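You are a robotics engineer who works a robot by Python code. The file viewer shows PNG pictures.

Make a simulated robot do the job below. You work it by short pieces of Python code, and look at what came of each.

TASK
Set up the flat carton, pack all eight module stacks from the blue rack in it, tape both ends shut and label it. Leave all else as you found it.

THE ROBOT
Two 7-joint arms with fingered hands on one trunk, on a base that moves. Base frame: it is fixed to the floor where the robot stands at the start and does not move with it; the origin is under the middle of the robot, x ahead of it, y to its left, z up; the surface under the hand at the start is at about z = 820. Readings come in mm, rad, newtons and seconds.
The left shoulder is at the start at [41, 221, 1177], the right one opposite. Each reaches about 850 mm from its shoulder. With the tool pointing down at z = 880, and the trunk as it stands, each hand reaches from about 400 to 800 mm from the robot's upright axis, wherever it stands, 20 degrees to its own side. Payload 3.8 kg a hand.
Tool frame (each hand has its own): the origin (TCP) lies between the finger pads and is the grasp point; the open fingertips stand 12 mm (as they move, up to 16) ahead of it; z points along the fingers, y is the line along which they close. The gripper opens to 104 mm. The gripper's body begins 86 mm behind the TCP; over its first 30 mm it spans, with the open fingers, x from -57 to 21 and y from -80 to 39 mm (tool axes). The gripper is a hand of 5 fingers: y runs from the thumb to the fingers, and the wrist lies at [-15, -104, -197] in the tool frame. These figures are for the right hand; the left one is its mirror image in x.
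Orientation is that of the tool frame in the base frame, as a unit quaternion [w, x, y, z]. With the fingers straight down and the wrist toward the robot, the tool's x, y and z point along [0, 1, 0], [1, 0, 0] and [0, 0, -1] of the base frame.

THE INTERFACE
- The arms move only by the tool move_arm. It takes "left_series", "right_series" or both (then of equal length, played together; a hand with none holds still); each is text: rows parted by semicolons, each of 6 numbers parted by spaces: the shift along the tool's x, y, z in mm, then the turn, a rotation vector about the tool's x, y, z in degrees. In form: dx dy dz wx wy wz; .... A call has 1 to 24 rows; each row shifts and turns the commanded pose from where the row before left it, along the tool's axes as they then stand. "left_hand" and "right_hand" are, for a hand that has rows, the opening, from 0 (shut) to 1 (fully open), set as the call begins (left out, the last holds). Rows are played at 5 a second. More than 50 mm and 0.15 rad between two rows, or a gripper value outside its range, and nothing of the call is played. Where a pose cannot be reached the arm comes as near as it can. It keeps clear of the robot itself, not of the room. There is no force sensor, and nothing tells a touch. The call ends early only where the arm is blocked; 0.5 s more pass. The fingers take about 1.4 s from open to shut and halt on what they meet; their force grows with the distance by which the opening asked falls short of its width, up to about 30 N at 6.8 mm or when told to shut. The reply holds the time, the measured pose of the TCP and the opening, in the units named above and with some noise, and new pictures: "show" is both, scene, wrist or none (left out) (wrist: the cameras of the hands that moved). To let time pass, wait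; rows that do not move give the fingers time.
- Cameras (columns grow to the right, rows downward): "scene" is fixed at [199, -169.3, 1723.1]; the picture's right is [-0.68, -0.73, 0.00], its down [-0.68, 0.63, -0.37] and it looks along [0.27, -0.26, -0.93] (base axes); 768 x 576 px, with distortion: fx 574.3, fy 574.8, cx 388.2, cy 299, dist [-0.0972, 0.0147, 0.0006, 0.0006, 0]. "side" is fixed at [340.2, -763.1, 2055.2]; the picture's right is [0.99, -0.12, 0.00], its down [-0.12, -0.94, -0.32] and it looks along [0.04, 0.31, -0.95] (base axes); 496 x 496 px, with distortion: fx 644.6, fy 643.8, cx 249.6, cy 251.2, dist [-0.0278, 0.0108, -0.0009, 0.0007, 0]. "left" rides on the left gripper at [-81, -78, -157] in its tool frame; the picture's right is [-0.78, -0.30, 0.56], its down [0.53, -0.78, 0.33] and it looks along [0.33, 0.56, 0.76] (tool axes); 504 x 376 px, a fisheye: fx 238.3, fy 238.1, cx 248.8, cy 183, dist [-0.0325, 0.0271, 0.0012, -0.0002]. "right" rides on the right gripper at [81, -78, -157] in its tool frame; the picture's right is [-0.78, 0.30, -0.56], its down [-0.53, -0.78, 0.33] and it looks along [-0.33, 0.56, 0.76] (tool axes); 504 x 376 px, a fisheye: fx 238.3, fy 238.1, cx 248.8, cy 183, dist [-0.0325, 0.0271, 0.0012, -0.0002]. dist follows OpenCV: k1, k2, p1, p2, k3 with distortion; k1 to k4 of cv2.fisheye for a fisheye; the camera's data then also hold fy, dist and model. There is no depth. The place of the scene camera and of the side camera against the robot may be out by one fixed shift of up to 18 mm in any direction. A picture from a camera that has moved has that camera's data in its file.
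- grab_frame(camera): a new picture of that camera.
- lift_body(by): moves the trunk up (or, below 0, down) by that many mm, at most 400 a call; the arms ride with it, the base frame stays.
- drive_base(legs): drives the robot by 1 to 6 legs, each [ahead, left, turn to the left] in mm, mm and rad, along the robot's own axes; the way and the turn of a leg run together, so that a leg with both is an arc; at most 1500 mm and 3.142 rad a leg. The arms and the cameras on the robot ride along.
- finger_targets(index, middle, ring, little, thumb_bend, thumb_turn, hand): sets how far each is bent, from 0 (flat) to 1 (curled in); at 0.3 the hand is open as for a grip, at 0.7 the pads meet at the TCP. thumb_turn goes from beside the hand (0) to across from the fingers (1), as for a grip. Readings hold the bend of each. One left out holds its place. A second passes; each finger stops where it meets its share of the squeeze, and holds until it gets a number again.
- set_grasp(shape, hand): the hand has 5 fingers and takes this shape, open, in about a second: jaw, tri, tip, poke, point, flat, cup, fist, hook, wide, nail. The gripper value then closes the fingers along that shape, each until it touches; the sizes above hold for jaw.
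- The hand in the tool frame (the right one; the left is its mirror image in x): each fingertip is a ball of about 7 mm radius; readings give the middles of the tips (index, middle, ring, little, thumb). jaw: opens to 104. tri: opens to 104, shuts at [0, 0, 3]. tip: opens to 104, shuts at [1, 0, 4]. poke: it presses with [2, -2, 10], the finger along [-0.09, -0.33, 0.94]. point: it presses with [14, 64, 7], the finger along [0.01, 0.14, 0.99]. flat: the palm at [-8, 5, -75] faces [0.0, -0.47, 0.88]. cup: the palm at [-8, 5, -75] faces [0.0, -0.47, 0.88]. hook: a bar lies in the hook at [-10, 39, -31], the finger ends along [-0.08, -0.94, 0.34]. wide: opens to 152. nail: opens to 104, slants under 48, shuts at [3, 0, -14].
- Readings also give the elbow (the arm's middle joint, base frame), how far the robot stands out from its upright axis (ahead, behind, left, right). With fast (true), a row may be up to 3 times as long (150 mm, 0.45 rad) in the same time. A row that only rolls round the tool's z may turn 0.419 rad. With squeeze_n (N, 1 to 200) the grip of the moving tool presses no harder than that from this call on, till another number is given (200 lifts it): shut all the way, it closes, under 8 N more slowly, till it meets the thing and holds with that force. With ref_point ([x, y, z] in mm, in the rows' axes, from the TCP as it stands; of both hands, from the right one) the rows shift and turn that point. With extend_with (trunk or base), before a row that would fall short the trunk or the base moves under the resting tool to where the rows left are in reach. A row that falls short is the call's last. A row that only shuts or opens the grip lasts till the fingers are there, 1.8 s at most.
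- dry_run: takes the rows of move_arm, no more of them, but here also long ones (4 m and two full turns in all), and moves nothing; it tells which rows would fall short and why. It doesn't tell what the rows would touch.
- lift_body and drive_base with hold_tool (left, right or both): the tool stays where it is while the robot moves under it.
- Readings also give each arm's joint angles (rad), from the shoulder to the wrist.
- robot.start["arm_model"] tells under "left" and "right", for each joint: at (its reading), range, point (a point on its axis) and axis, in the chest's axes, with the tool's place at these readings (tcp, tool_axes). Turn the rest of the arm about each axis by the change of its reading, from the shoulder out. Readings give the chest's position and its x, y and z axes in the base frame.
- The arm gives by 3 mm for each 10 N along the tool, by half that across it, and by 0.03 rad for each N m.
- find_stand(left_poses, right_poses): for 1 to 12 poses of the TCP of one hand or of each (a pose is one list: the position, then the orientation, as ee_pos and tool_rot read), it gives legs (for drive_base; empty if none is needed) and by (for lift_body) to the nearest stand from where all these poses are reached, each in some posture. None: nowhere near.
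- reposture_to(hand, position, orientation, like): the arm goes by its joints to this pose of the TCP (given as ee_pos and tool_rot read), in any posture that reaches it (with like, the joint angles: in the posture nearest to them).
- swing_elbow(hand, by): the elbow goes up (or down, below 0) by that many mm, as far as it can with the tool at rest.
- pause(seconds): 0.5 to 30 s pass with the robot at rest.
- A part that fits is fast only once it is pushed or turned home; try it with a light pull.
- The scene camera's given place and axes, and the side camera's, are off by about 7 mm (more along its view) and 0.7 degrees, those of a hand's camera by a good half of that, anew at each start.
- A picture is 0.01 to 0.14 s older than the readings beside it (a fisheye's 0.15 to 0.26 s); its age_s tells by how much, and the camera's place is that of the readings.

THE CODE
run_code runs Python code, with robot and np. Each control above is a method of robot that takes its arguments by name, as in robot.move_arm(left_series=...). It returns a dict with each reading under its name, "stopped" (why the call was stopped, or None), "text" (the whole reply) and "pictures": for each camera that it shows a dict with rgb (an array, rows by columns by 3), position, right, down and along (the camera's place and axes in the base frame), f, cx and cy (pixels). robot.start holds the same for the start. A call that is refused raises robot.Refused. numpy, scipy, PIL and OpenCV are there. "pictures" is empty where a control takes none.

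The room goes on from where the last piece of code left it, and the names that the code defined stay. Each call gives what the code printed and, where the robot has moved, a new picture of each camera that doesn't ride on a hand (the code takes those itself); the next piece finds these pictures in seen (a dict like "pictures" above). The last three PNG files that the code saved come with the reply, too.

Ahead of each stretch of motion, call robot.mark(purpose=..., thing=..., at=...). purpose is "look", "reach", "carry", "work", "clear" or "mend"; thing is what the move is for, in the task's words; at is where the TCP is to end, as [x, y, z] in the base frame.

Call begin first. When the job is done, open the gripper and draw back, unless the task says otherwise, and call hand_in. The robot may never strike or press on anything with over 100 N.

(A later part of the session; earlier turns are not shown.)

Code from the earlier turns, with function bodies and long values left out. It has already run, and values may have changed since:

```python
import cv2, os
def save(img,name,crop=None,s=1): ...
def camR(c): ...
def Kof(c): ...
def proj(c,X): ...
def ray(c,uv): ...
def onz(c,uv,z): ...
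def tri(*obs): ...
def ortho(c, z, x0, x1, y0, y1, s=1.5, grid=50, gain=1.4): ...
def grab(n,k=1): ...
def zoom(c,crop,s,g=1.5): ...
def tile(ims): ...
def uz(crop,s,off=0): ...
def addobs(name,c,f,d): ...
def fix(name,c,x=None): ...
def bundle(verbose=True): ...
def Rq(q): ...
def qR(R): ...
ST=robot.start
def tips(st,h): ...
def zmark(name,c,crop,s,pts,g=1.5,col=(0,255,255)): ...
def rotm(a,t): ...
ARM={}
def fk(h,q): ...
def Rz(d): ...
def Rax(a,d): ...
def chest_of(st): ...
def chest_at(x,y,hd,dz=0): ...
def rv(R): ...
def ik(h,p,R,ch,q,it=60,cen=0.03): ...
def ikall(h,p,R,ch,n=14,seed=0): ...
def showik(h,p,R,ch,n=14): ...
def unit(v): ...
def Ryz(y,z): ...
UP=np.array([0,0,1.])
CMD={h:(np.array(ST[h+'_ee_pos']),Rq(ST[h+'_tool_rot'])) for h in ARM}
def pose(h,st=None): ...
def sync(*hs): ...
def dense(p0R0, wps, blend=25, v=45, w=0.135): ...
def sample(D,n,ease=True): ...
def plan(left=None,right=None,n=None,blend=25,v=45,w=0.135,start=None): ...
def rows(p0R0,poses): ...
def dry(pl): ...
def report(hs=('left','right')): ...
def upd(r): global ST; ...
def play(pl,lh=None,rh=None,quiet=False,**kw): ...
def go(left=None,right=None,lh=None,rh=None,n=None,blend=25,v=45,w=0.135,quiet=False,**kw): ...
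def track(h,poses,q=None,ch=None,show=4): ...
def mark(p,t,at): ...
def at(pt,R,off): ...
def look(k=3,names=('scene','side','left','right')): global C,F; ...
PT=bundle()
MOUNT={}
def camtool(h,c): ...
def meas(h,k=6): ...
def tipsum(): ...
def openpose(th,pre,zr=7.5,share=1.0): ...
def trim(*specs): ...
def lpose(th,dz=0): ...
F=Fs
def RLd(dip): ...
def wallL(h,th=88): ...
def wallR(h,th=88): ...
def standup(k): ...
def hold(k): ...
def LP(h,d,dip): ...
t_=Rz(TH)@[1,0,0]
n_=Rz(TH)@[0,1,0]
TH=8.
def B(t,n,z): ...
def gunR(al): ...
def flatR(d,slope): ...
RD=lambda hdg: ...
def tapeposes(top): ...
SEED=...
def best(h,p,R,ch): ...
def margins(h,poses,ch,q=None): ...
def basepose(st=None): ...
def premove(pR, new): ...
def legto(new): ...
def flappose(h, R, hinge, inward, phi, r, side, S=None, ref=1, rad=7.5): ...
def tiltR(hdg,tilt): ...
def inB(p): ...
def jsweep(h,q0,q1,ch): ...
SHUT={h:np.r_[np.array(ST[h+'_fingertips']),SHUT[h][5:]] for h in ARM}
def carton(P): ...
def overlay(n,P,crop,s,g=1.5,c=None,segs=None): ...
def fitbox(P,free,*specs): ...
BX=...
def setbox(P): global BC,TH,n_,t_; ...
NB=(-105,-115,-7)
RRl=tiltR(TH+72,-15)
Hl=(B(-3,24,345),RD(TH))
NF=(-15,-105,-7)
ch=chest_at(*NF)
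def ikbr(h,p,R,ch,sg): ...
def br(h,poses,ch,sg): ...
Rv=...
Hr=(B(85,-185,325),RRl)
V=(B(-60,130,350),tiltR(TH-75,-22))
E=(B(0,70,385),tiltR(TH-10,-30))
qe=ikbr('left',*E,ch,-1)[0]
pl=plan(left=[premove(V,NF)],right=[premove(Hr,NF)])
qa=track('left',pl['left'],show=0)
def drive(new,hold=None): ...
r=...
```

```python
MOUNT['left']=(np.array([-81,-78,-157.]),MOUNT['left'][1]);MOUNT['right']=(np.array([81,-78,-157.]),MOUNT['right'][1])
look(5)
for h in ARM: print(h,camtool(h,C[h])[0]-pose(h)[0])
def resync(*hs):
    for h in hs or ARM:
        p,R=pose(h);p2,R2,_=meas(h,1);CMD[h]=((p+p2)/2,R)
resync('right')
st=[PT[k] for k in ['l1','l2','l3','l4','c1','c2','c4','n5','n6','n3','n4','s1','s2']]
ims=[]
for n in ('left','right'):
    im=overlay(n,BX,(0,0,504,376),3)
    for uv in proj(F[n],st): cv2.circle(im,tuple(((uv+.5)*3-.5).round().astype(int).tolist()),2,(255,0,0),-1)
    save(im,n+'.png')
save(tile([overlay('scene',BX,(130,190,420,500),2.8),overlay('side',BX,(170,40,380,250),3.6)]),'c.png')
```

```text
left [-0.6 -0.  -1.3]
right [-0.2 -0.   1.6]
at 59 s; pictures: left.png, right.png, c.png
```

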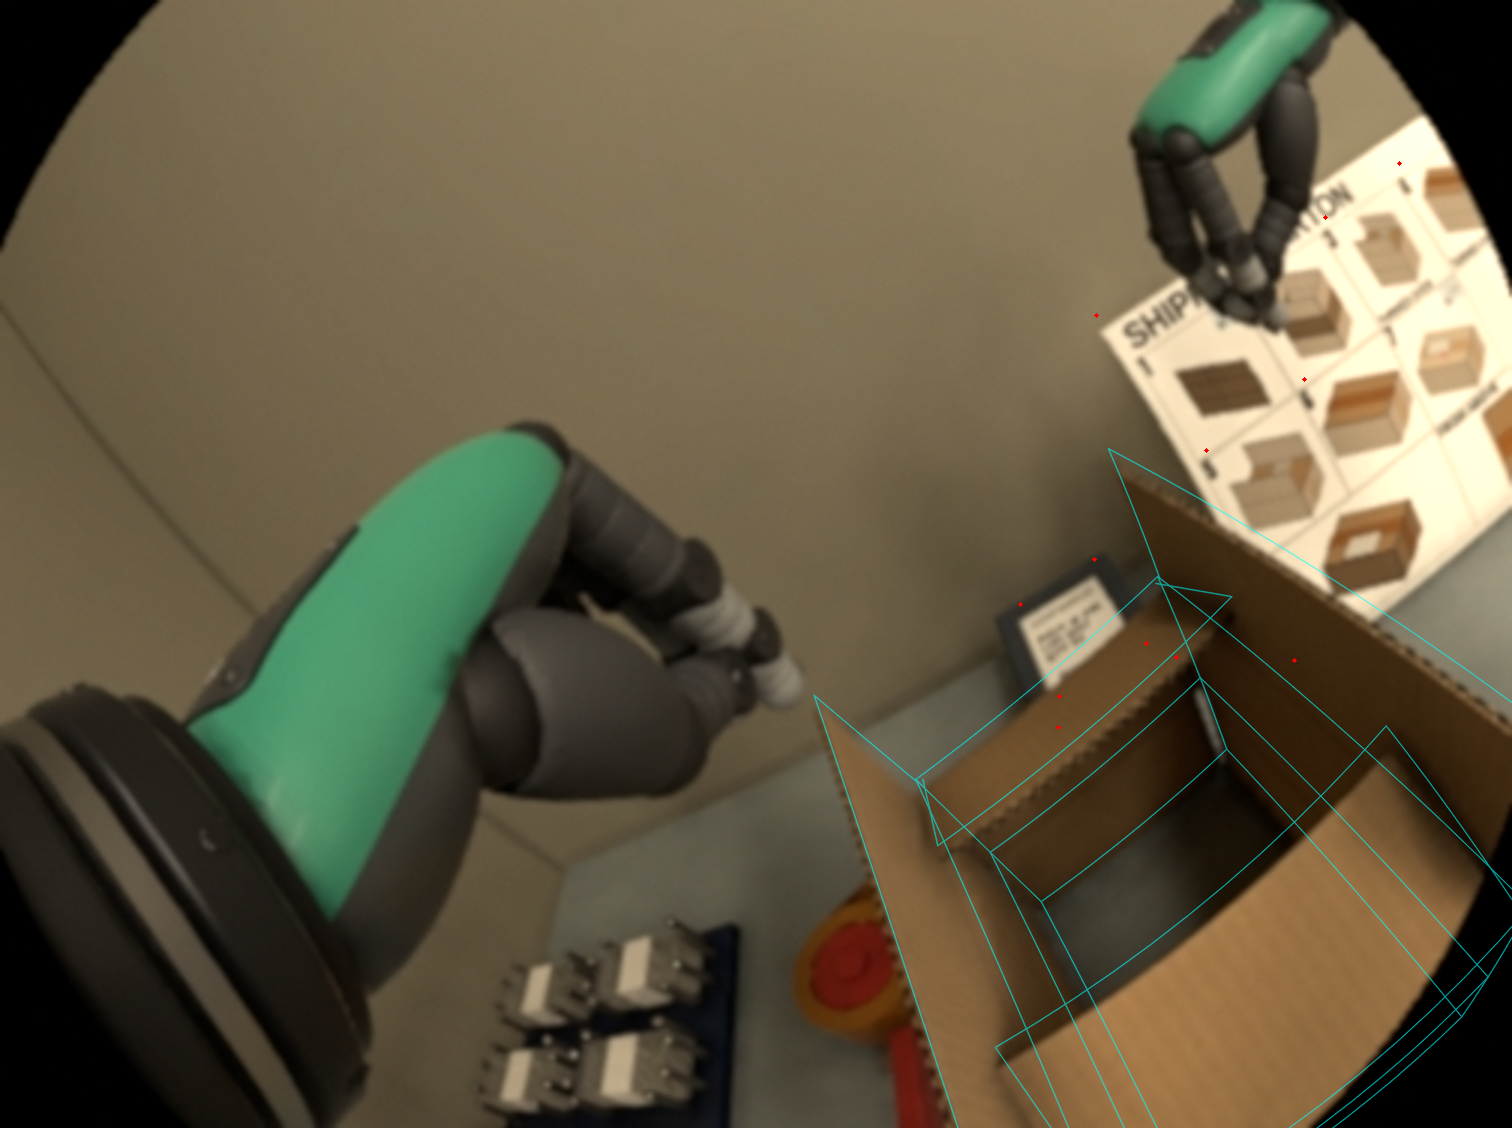

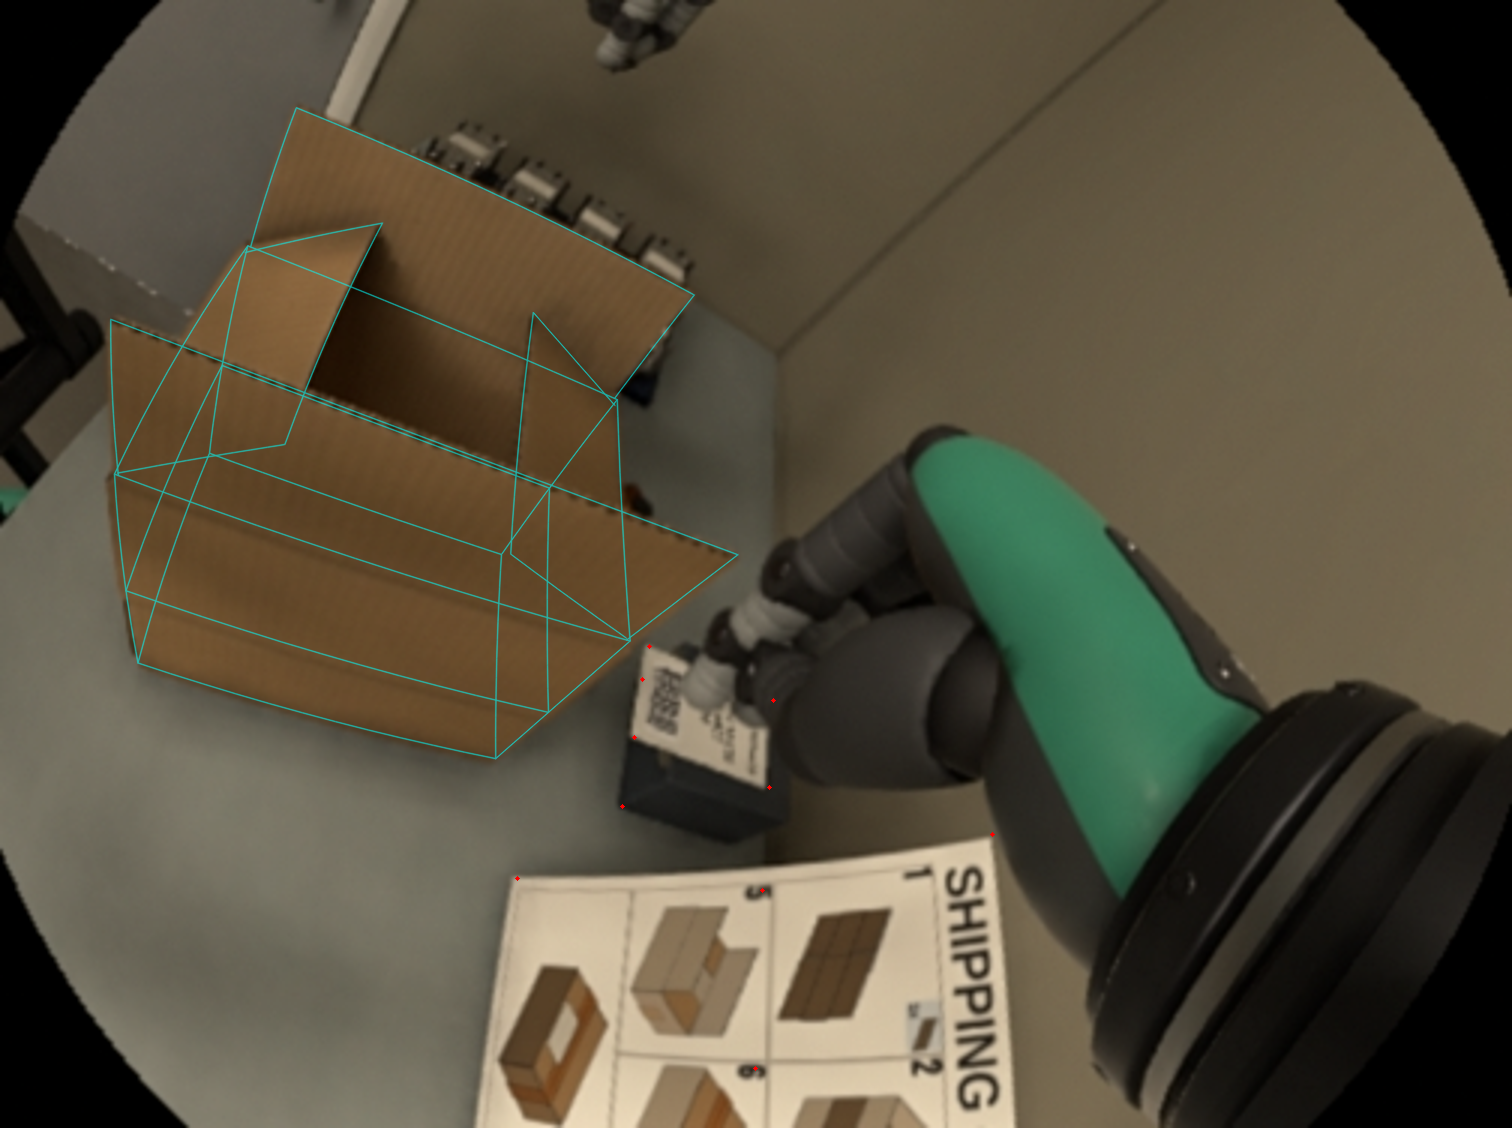

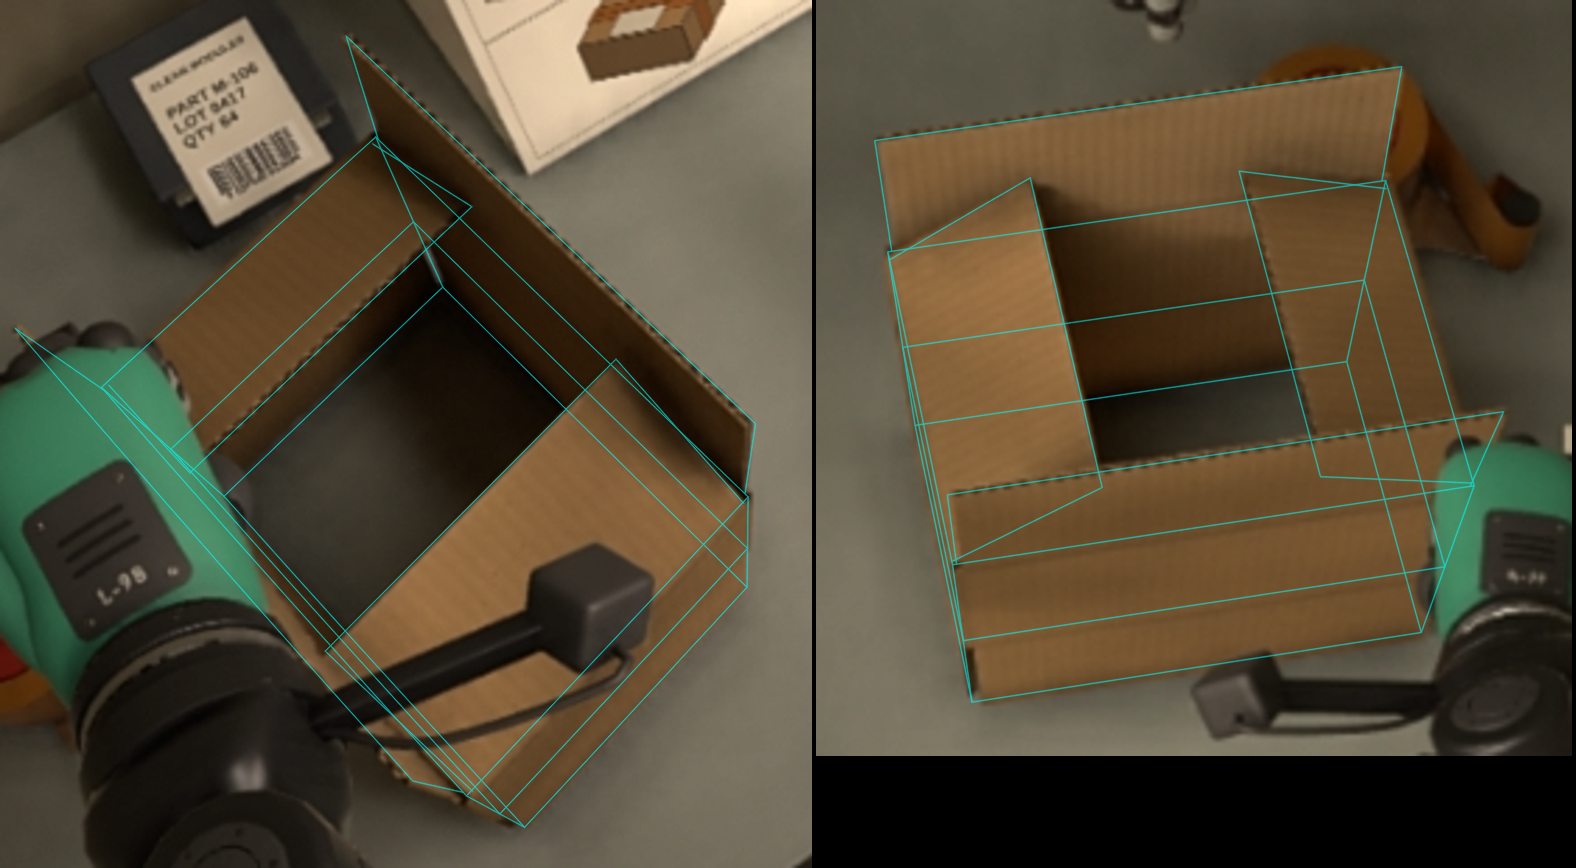

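```python
SHUT['right']=np.r_[np.array(ST['right_fingertips']),[[-50,20,-40],[0,-30,-25],[0,42,-22],[-25,42,-22]]]
RRl=tiltR(TH+75,-18)
PL=[(0,62),(15,62),(30,60),(45,58),(60,54),(75,51),(90,50)]
FR=[flappose('right',RRl,B(0,-90.5,194),n_,f,r,t_*104) for f,r in PL];print([inB(x[0]).round().tolist() for x in FR])
pl=plan(left=[(B(-3,24,320),RD(TH)),(B(-3,24,268),RD(TH))],right=[(FR[0][0]-n_*15,RRl)]);r=dry(pl)
play(pl,lh=1);go(left=[CMD['left']],quiet=True)
look(4)
save(overlay('left',BX,(0,0,504,376),3),'a.png');save(tile([zoom(C['right'],(0,0,504,376),1.55),overlay('side',BX,(170,40,380,250),3.6)]),'b.png');print([inB(p).round().tolist() for p in tips(ST,'left')])
```

```text
[[104.0, -107.0, 258.0], [104.0, -88.0, 260.0], [104.0, -70.0, 254.0], [104.0, -54.0, 244.0], [104.0, -46.0, 231.0], [104.0, -42.0, 218.0], [104.0, -39.0, 205.0]]
dry n=6: every row is in reach
left fingertips at the last pose, as now bent (base frame): [[450.0, -185.0, 1086.0], [453.0, -169.0, 1085.0], [453.0, -151.0, 1089.0], [455.0, -136.0, 1101.0], [460.0, -178.0, 1092.0]]
right fingertips at the last pose, as now bent (base frame): [[557.0, -321.0, 1076.0], [574.0, -320.0, 1076.0], [590.0, -322.0, 1080.0], [605.0, -328.0, 1092.0], [566.0, -311.0, 1086.0]]
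left tcp [ 448.9 -178.3 1088.8] err [-1.9 -0.3  0.3] rot [0.  0.  0.1] w 101.1 q [2.02, 0.39, -1.59, 1.86, 1.26, -1.62, 1.6]
right tcp [ 562.6 -321.2 1078.9] err [-0.2 -0.9  0.5] rot [-0.2 -0.1 -0.2] w 0.1 q [1.58, 0.68, -1.19, 1.04, -0.95, 1.36, 2.02]
[[55.0, 18.0, 265.0], [55.0, 34.0, 263.0], [55.0, 52.0, 267.0], [53.0, 67.0, 287.0], [-63.0, 24.0, 265.0]]
at 61 s; pictures: scene, side, a.png, b.png
```

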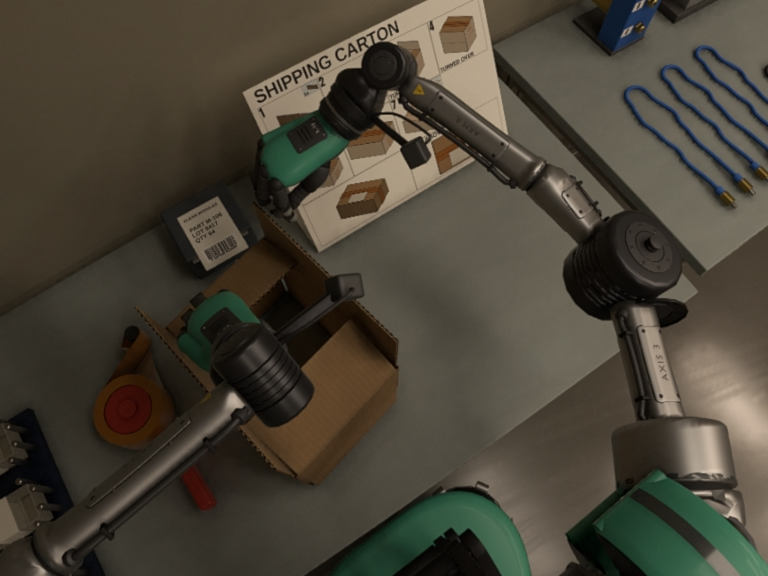

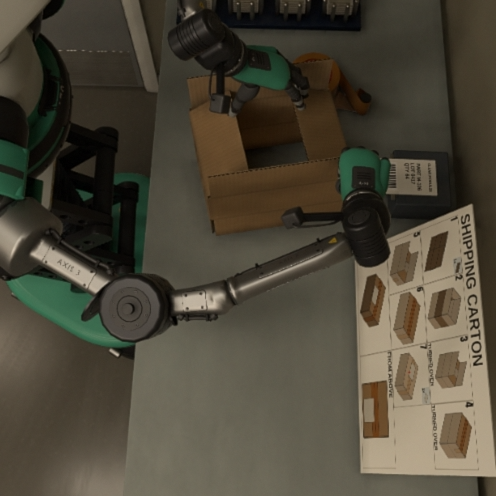

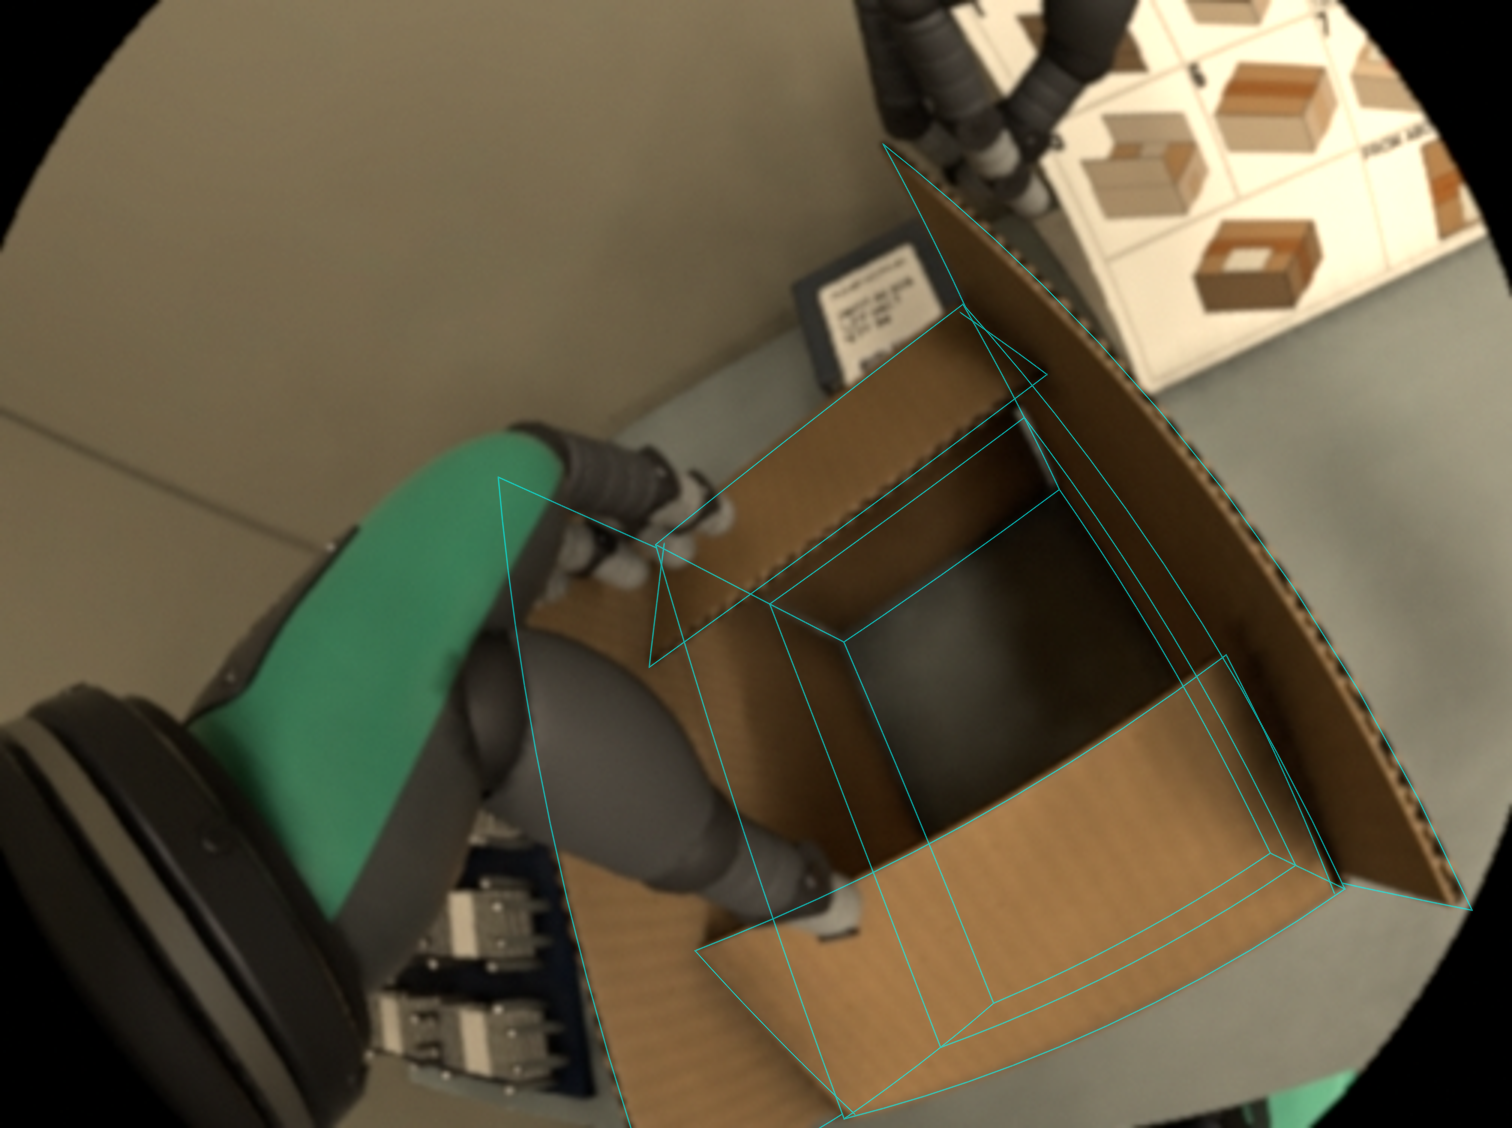

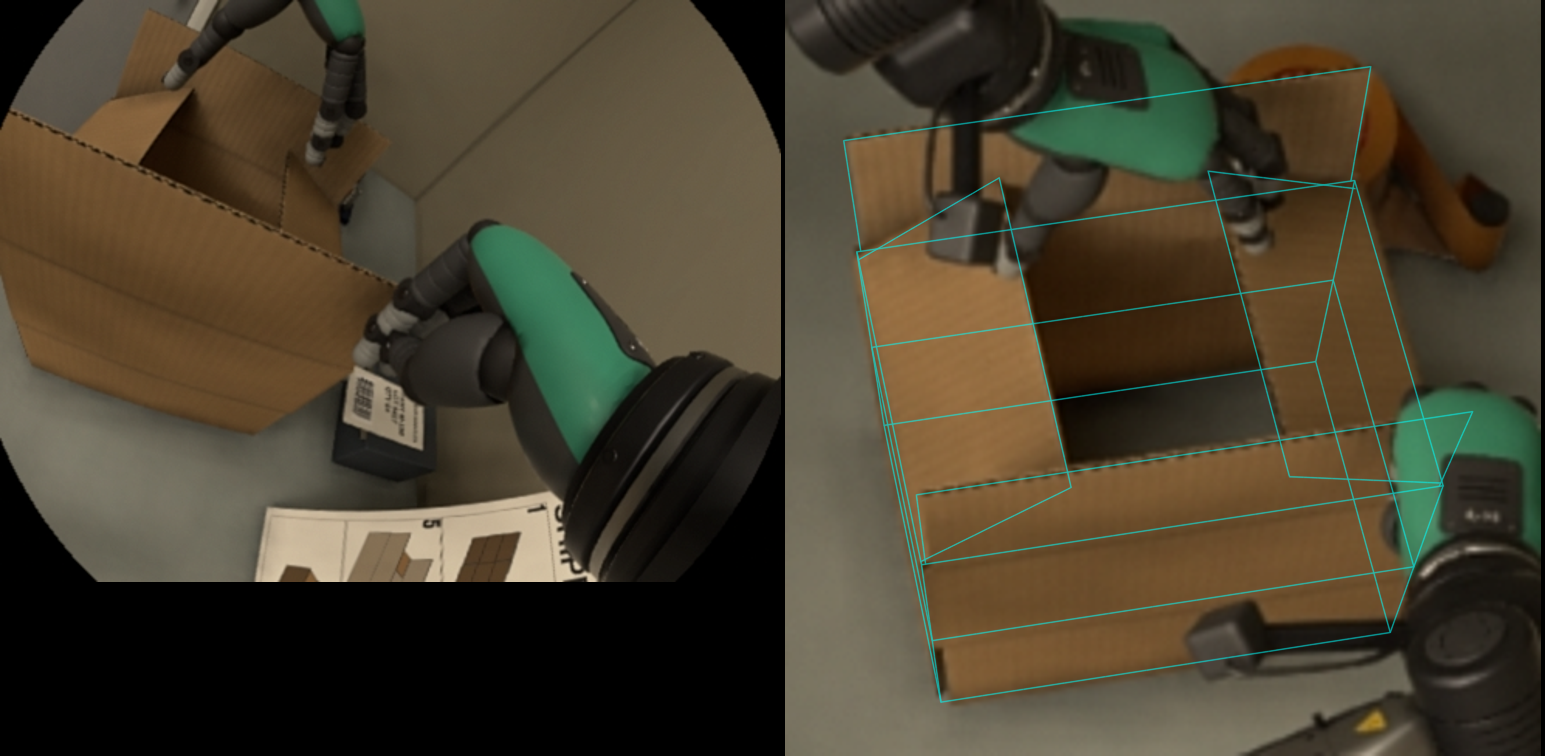

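```python
FR=[flappose('right',RRl,B(0,-90.5,194),n_,f,r,t_*98) for f,r in PL]
mark('work','hold the short flaps down and fold the right long flap',FR[-1][0])
go(left=[(B(-2,24,199),RD(TH))],right=[(FR[0][0]-n_*6,RRl)],n=5);print([inB(p).round().tolist() for p in tips(ST,'left')])
look(2);Cb=C
play(plan(right=FR[:4],blend=0,v=18));report(['left'])
look(3)
save(tile([zoom(Cb['left'],(0,0,504,376),1.55),zoom(Cb['right'],(0,0,504,376),1.55)]),'a.png')
save(tile([zoom(C['left'],(0,0,504,376),1.55),zoom(C['right'],(0,0,504,376),1.55)]),'b.png')
```

```text
left tcp [ 451.5 -177.8 1021.6] err [-0.3  0.2  2.1] rot [ 0.2  0.  -0. ] w 96.5 q [1.92, 0.39, -1.69, 1.91, 1.13, -1.54, 1.68]
right tcp [ 557.3 -312.  1078.3] err [ 0.8 -0.5 -0.1] rot [-0.   0.  -0.2] w 0.1 q [1.57, 0.69, -1.19, 1.1, -0.95, 1.33, 2.05]
[[57.0, 19.0, 198.0], [57.0, 35.0, 197.0], [56.0, 52.0, 201.0], [55.0, 67.0, 220.0], [-61.0, 24.0, 198.0]]
right tcp [ 554.2 -252.3 1065.6] err [-0.3  0.5  1.4] rot [ 0.2 -0.  -0.1] w 0.1 q [1.54, 0.65, -1.22, 1.21, -0.99, 1.21, 2.14]
left tcp [ 451.1 -176.6 1020.6] err [-0.7  1.4  1.1] rot [ 0.2  0.1 -0. ] w 101.6 q [1.92, 0.39, -1.69, 1.91, 1.13, -1.54, 1.69]
at 64 s; pictures: scene, side, a.png, b.png
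```

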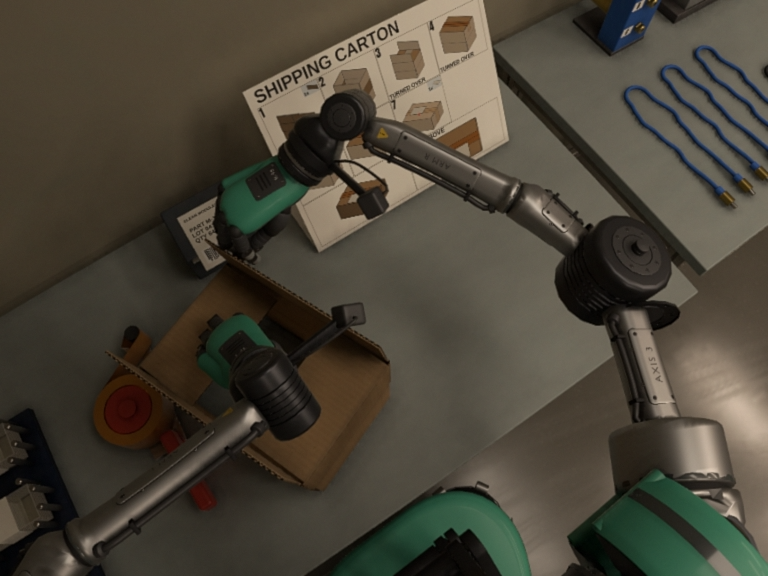

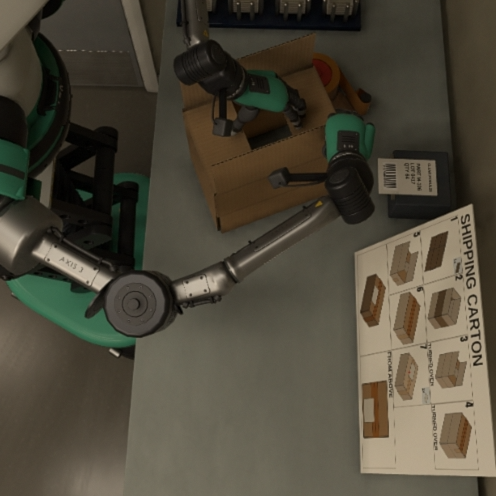

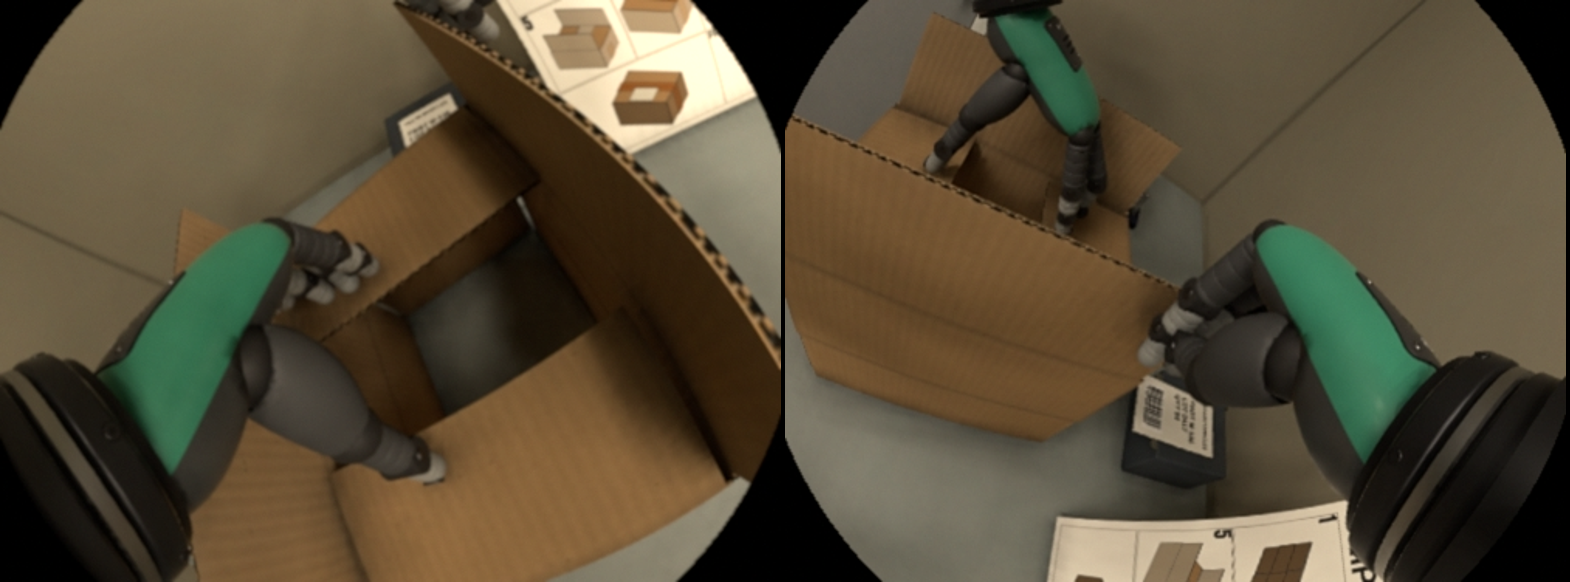

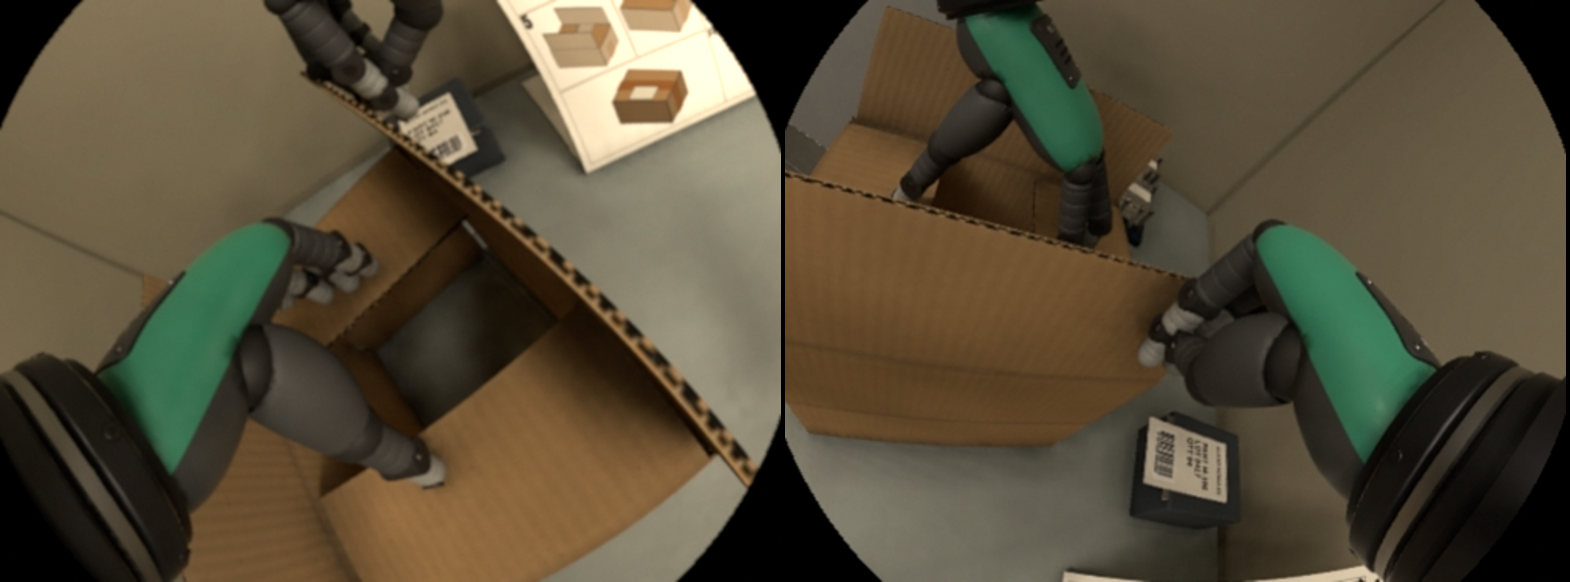

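```python
save(tile([zoom(C['scene'],(90,220,410,510),2.8),zoom(C['side'],(170,25,380,245),3.2)]),'c.png')
```

```text
at 64 s; pictures: c.png
```

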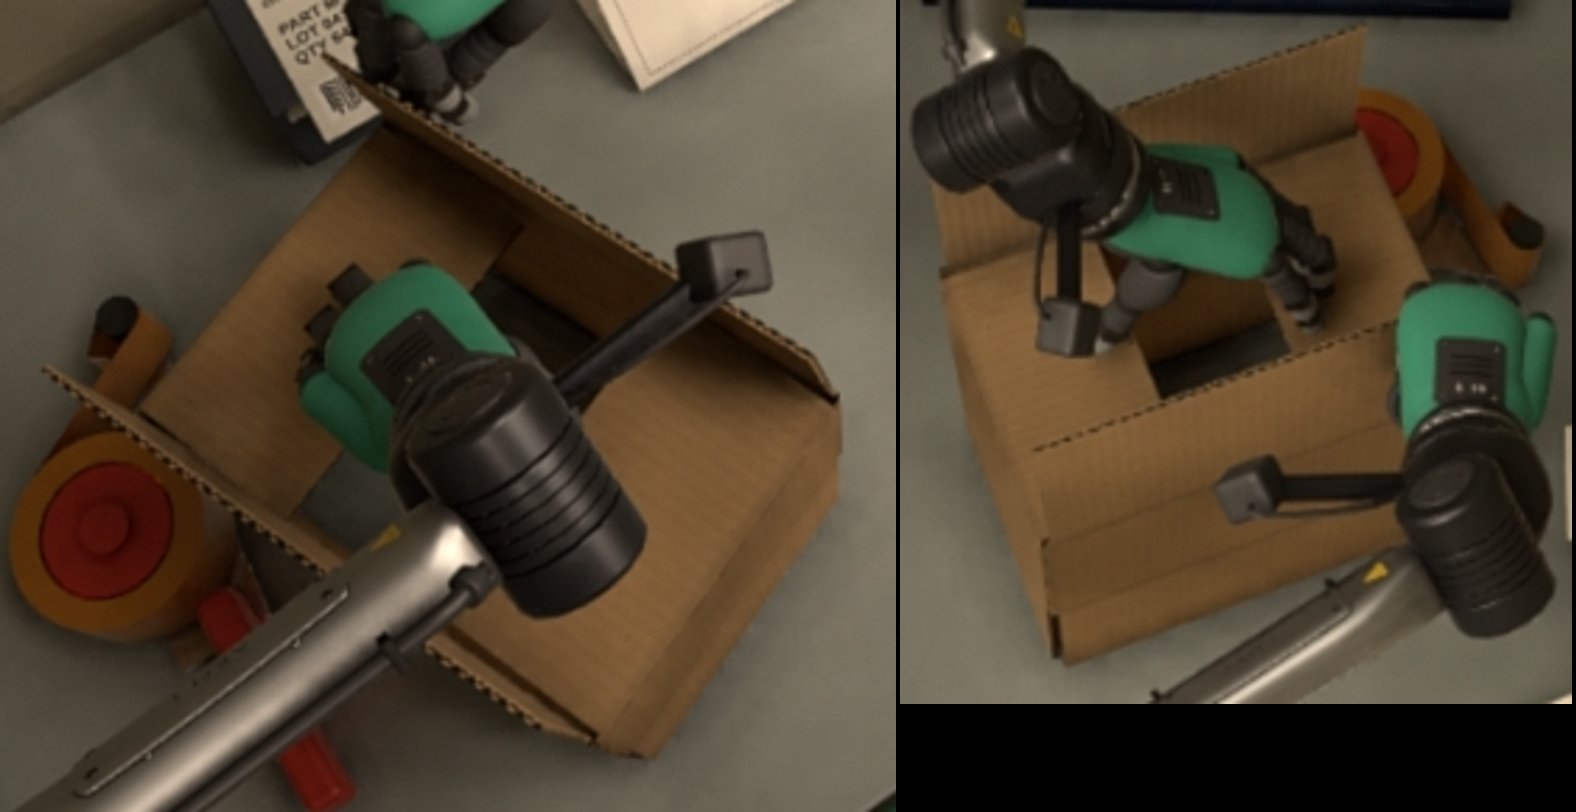

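```python
BX=fitbox({**BX,'h':10,'n':90,'f':90,'r':20},['x','y','h','sk','n','f','l','r'],
('scene',uz((90,220),2.8),dict(lfr=(325,54),lnr=(811,354),lfl=(43,368),lnl=(538,729),wnr=(838,402),sfr=(526,228),sfl=(293,512))),
('side',uz((170,25),3.2,900),dict(lfl=(1366,27),lnr=(1034,450),lhnr=(1045,541),lhnl=(944,268),lhfl=(1359,132),gnr=(1062,662))),
('left',uz((0,0),1.55),dict(lfr=(303,73),sfr=(465,220),snr=(578,303),snl=(322,497),wnr=(714,458))),
('right',uz((0,0),1.55,785),dict(lnl=(888,8),lfl=(1173,131),gfr=(1056,444),gnr=(808,431))))
save(tile([overlay('left',BX,(0,0,504,376),1.55),overlay('right',BX,(0,0,504,376),1.55)]),'b.png')
```

```text
{'x': 451.3, 'y': -172.4, 'h': 14.0, 'sk': -2.0, 'zb': 94.2, 'n': 90.1, 'f': 90.9, 'l': -4.7, 'r': 6.4}
resid mm {'lfr@0': 1.9, 'lnr@1': 1.4, 'lfl@2': 0.8, 'lnl@3': 0.9, 'wnr@4': 2.0, 'sfr@5': 2.1, 'sfl@6': 3.1, 'lfl@7': 1.1, 'lnr@8': 1.8, 'lhnr@9': 1.2, 'lhnl@10': 2.7, 'lhfl@11': 2.3, 'gnr@12': 3.6, 'lfr@13': 2.7, 'sfr@14': 3.2, 'snr@15': 1.4, 'snl@16': 2.8, 'wnr@17': 1.6, 'lnl@18': 4.1, 'lfl@19': 2.3, 'gfr@20': 4.1, 'gnr@21': 4.4}
at 64 s; pictures: b.png
```

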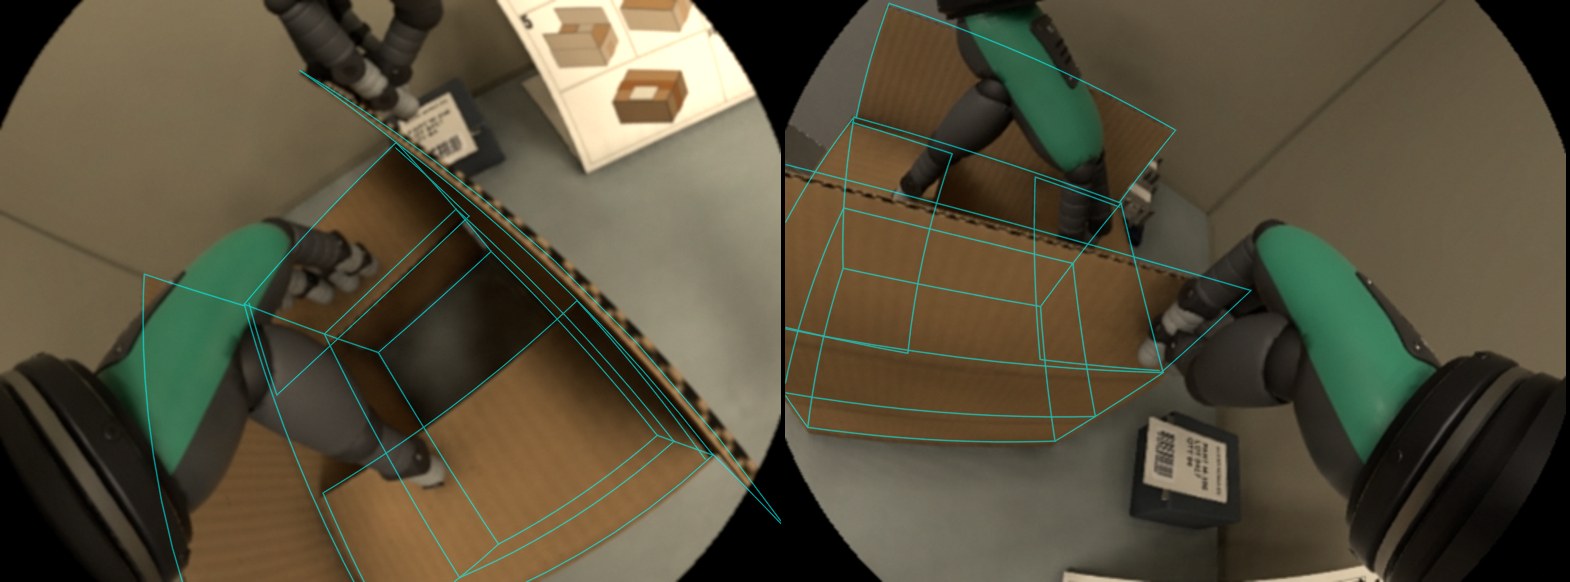

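```python
setbox(BX);print('left tips',[inB(p).round().tolist() for p in tips(ST,'left')],'right',inB(CMD['right'][0]))
RRp=Rax(n_,-12)@tiltR(TH+87,-3)
def edge(psi,r): a=np.radians(psi);return B(95,-89+r*np.sin(a),194+r*np.cos(a))
pR=CMD['right'][0]
pl=plan(right=[(pR-n_*14+UP*25,CMD['right'][1]),(B(97,-95,312),RRp)],blend=8)
p2=plan(right=[(B(95,-83,300),RRp),(edge(4,84),RRp)]+[(edge(a,80),RRp) for a in (15,25,35,42)],start={'right':pl['right'][-1]},blend=0)
r=dry({'right':pl['right']+p2['right']})
if 'every row' in r['text']:
    mark('mend','the top edge of the right long flap',edge(4,84))
    play(pl,rh=0.22);look(4)
    save(overlay('right',BX,(0,0,504,376),3),'a.png');save(overlay('left',BX,(0,0,504,376),3),'b.png')
```

```text
left tips [[55.0, -22.0, 197.0], [59.0, -6.0, 196.0], [62.0, 11.0, 200.0], [63.0, 26.0, 219.0], [-61.0, 9.0, 199.0]] right [  80.6 -103.   243.7]
dry n=9: every row is in reach
right fingertips at the last pose, as now bent (base frame): [[547.0, -187.0, 1071.0], [563.0, -180.0, 1074.0], [577.0, -174.0, 1080.0], [590.0, -171.0, 1095.0], [550.0, -173.0, 1080.0]]
right tcp [ 568.4 -240.9 1131.1] err [-0.1  0.1 -1.4] rot [ 0.1 -0.  -0.1] w 10.7 q [1.78, 0.38, -1.25, 0.87, -1.07, 1.56, 1.78]
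at 74 s; pictures: scene, side, a.png, b.png
```

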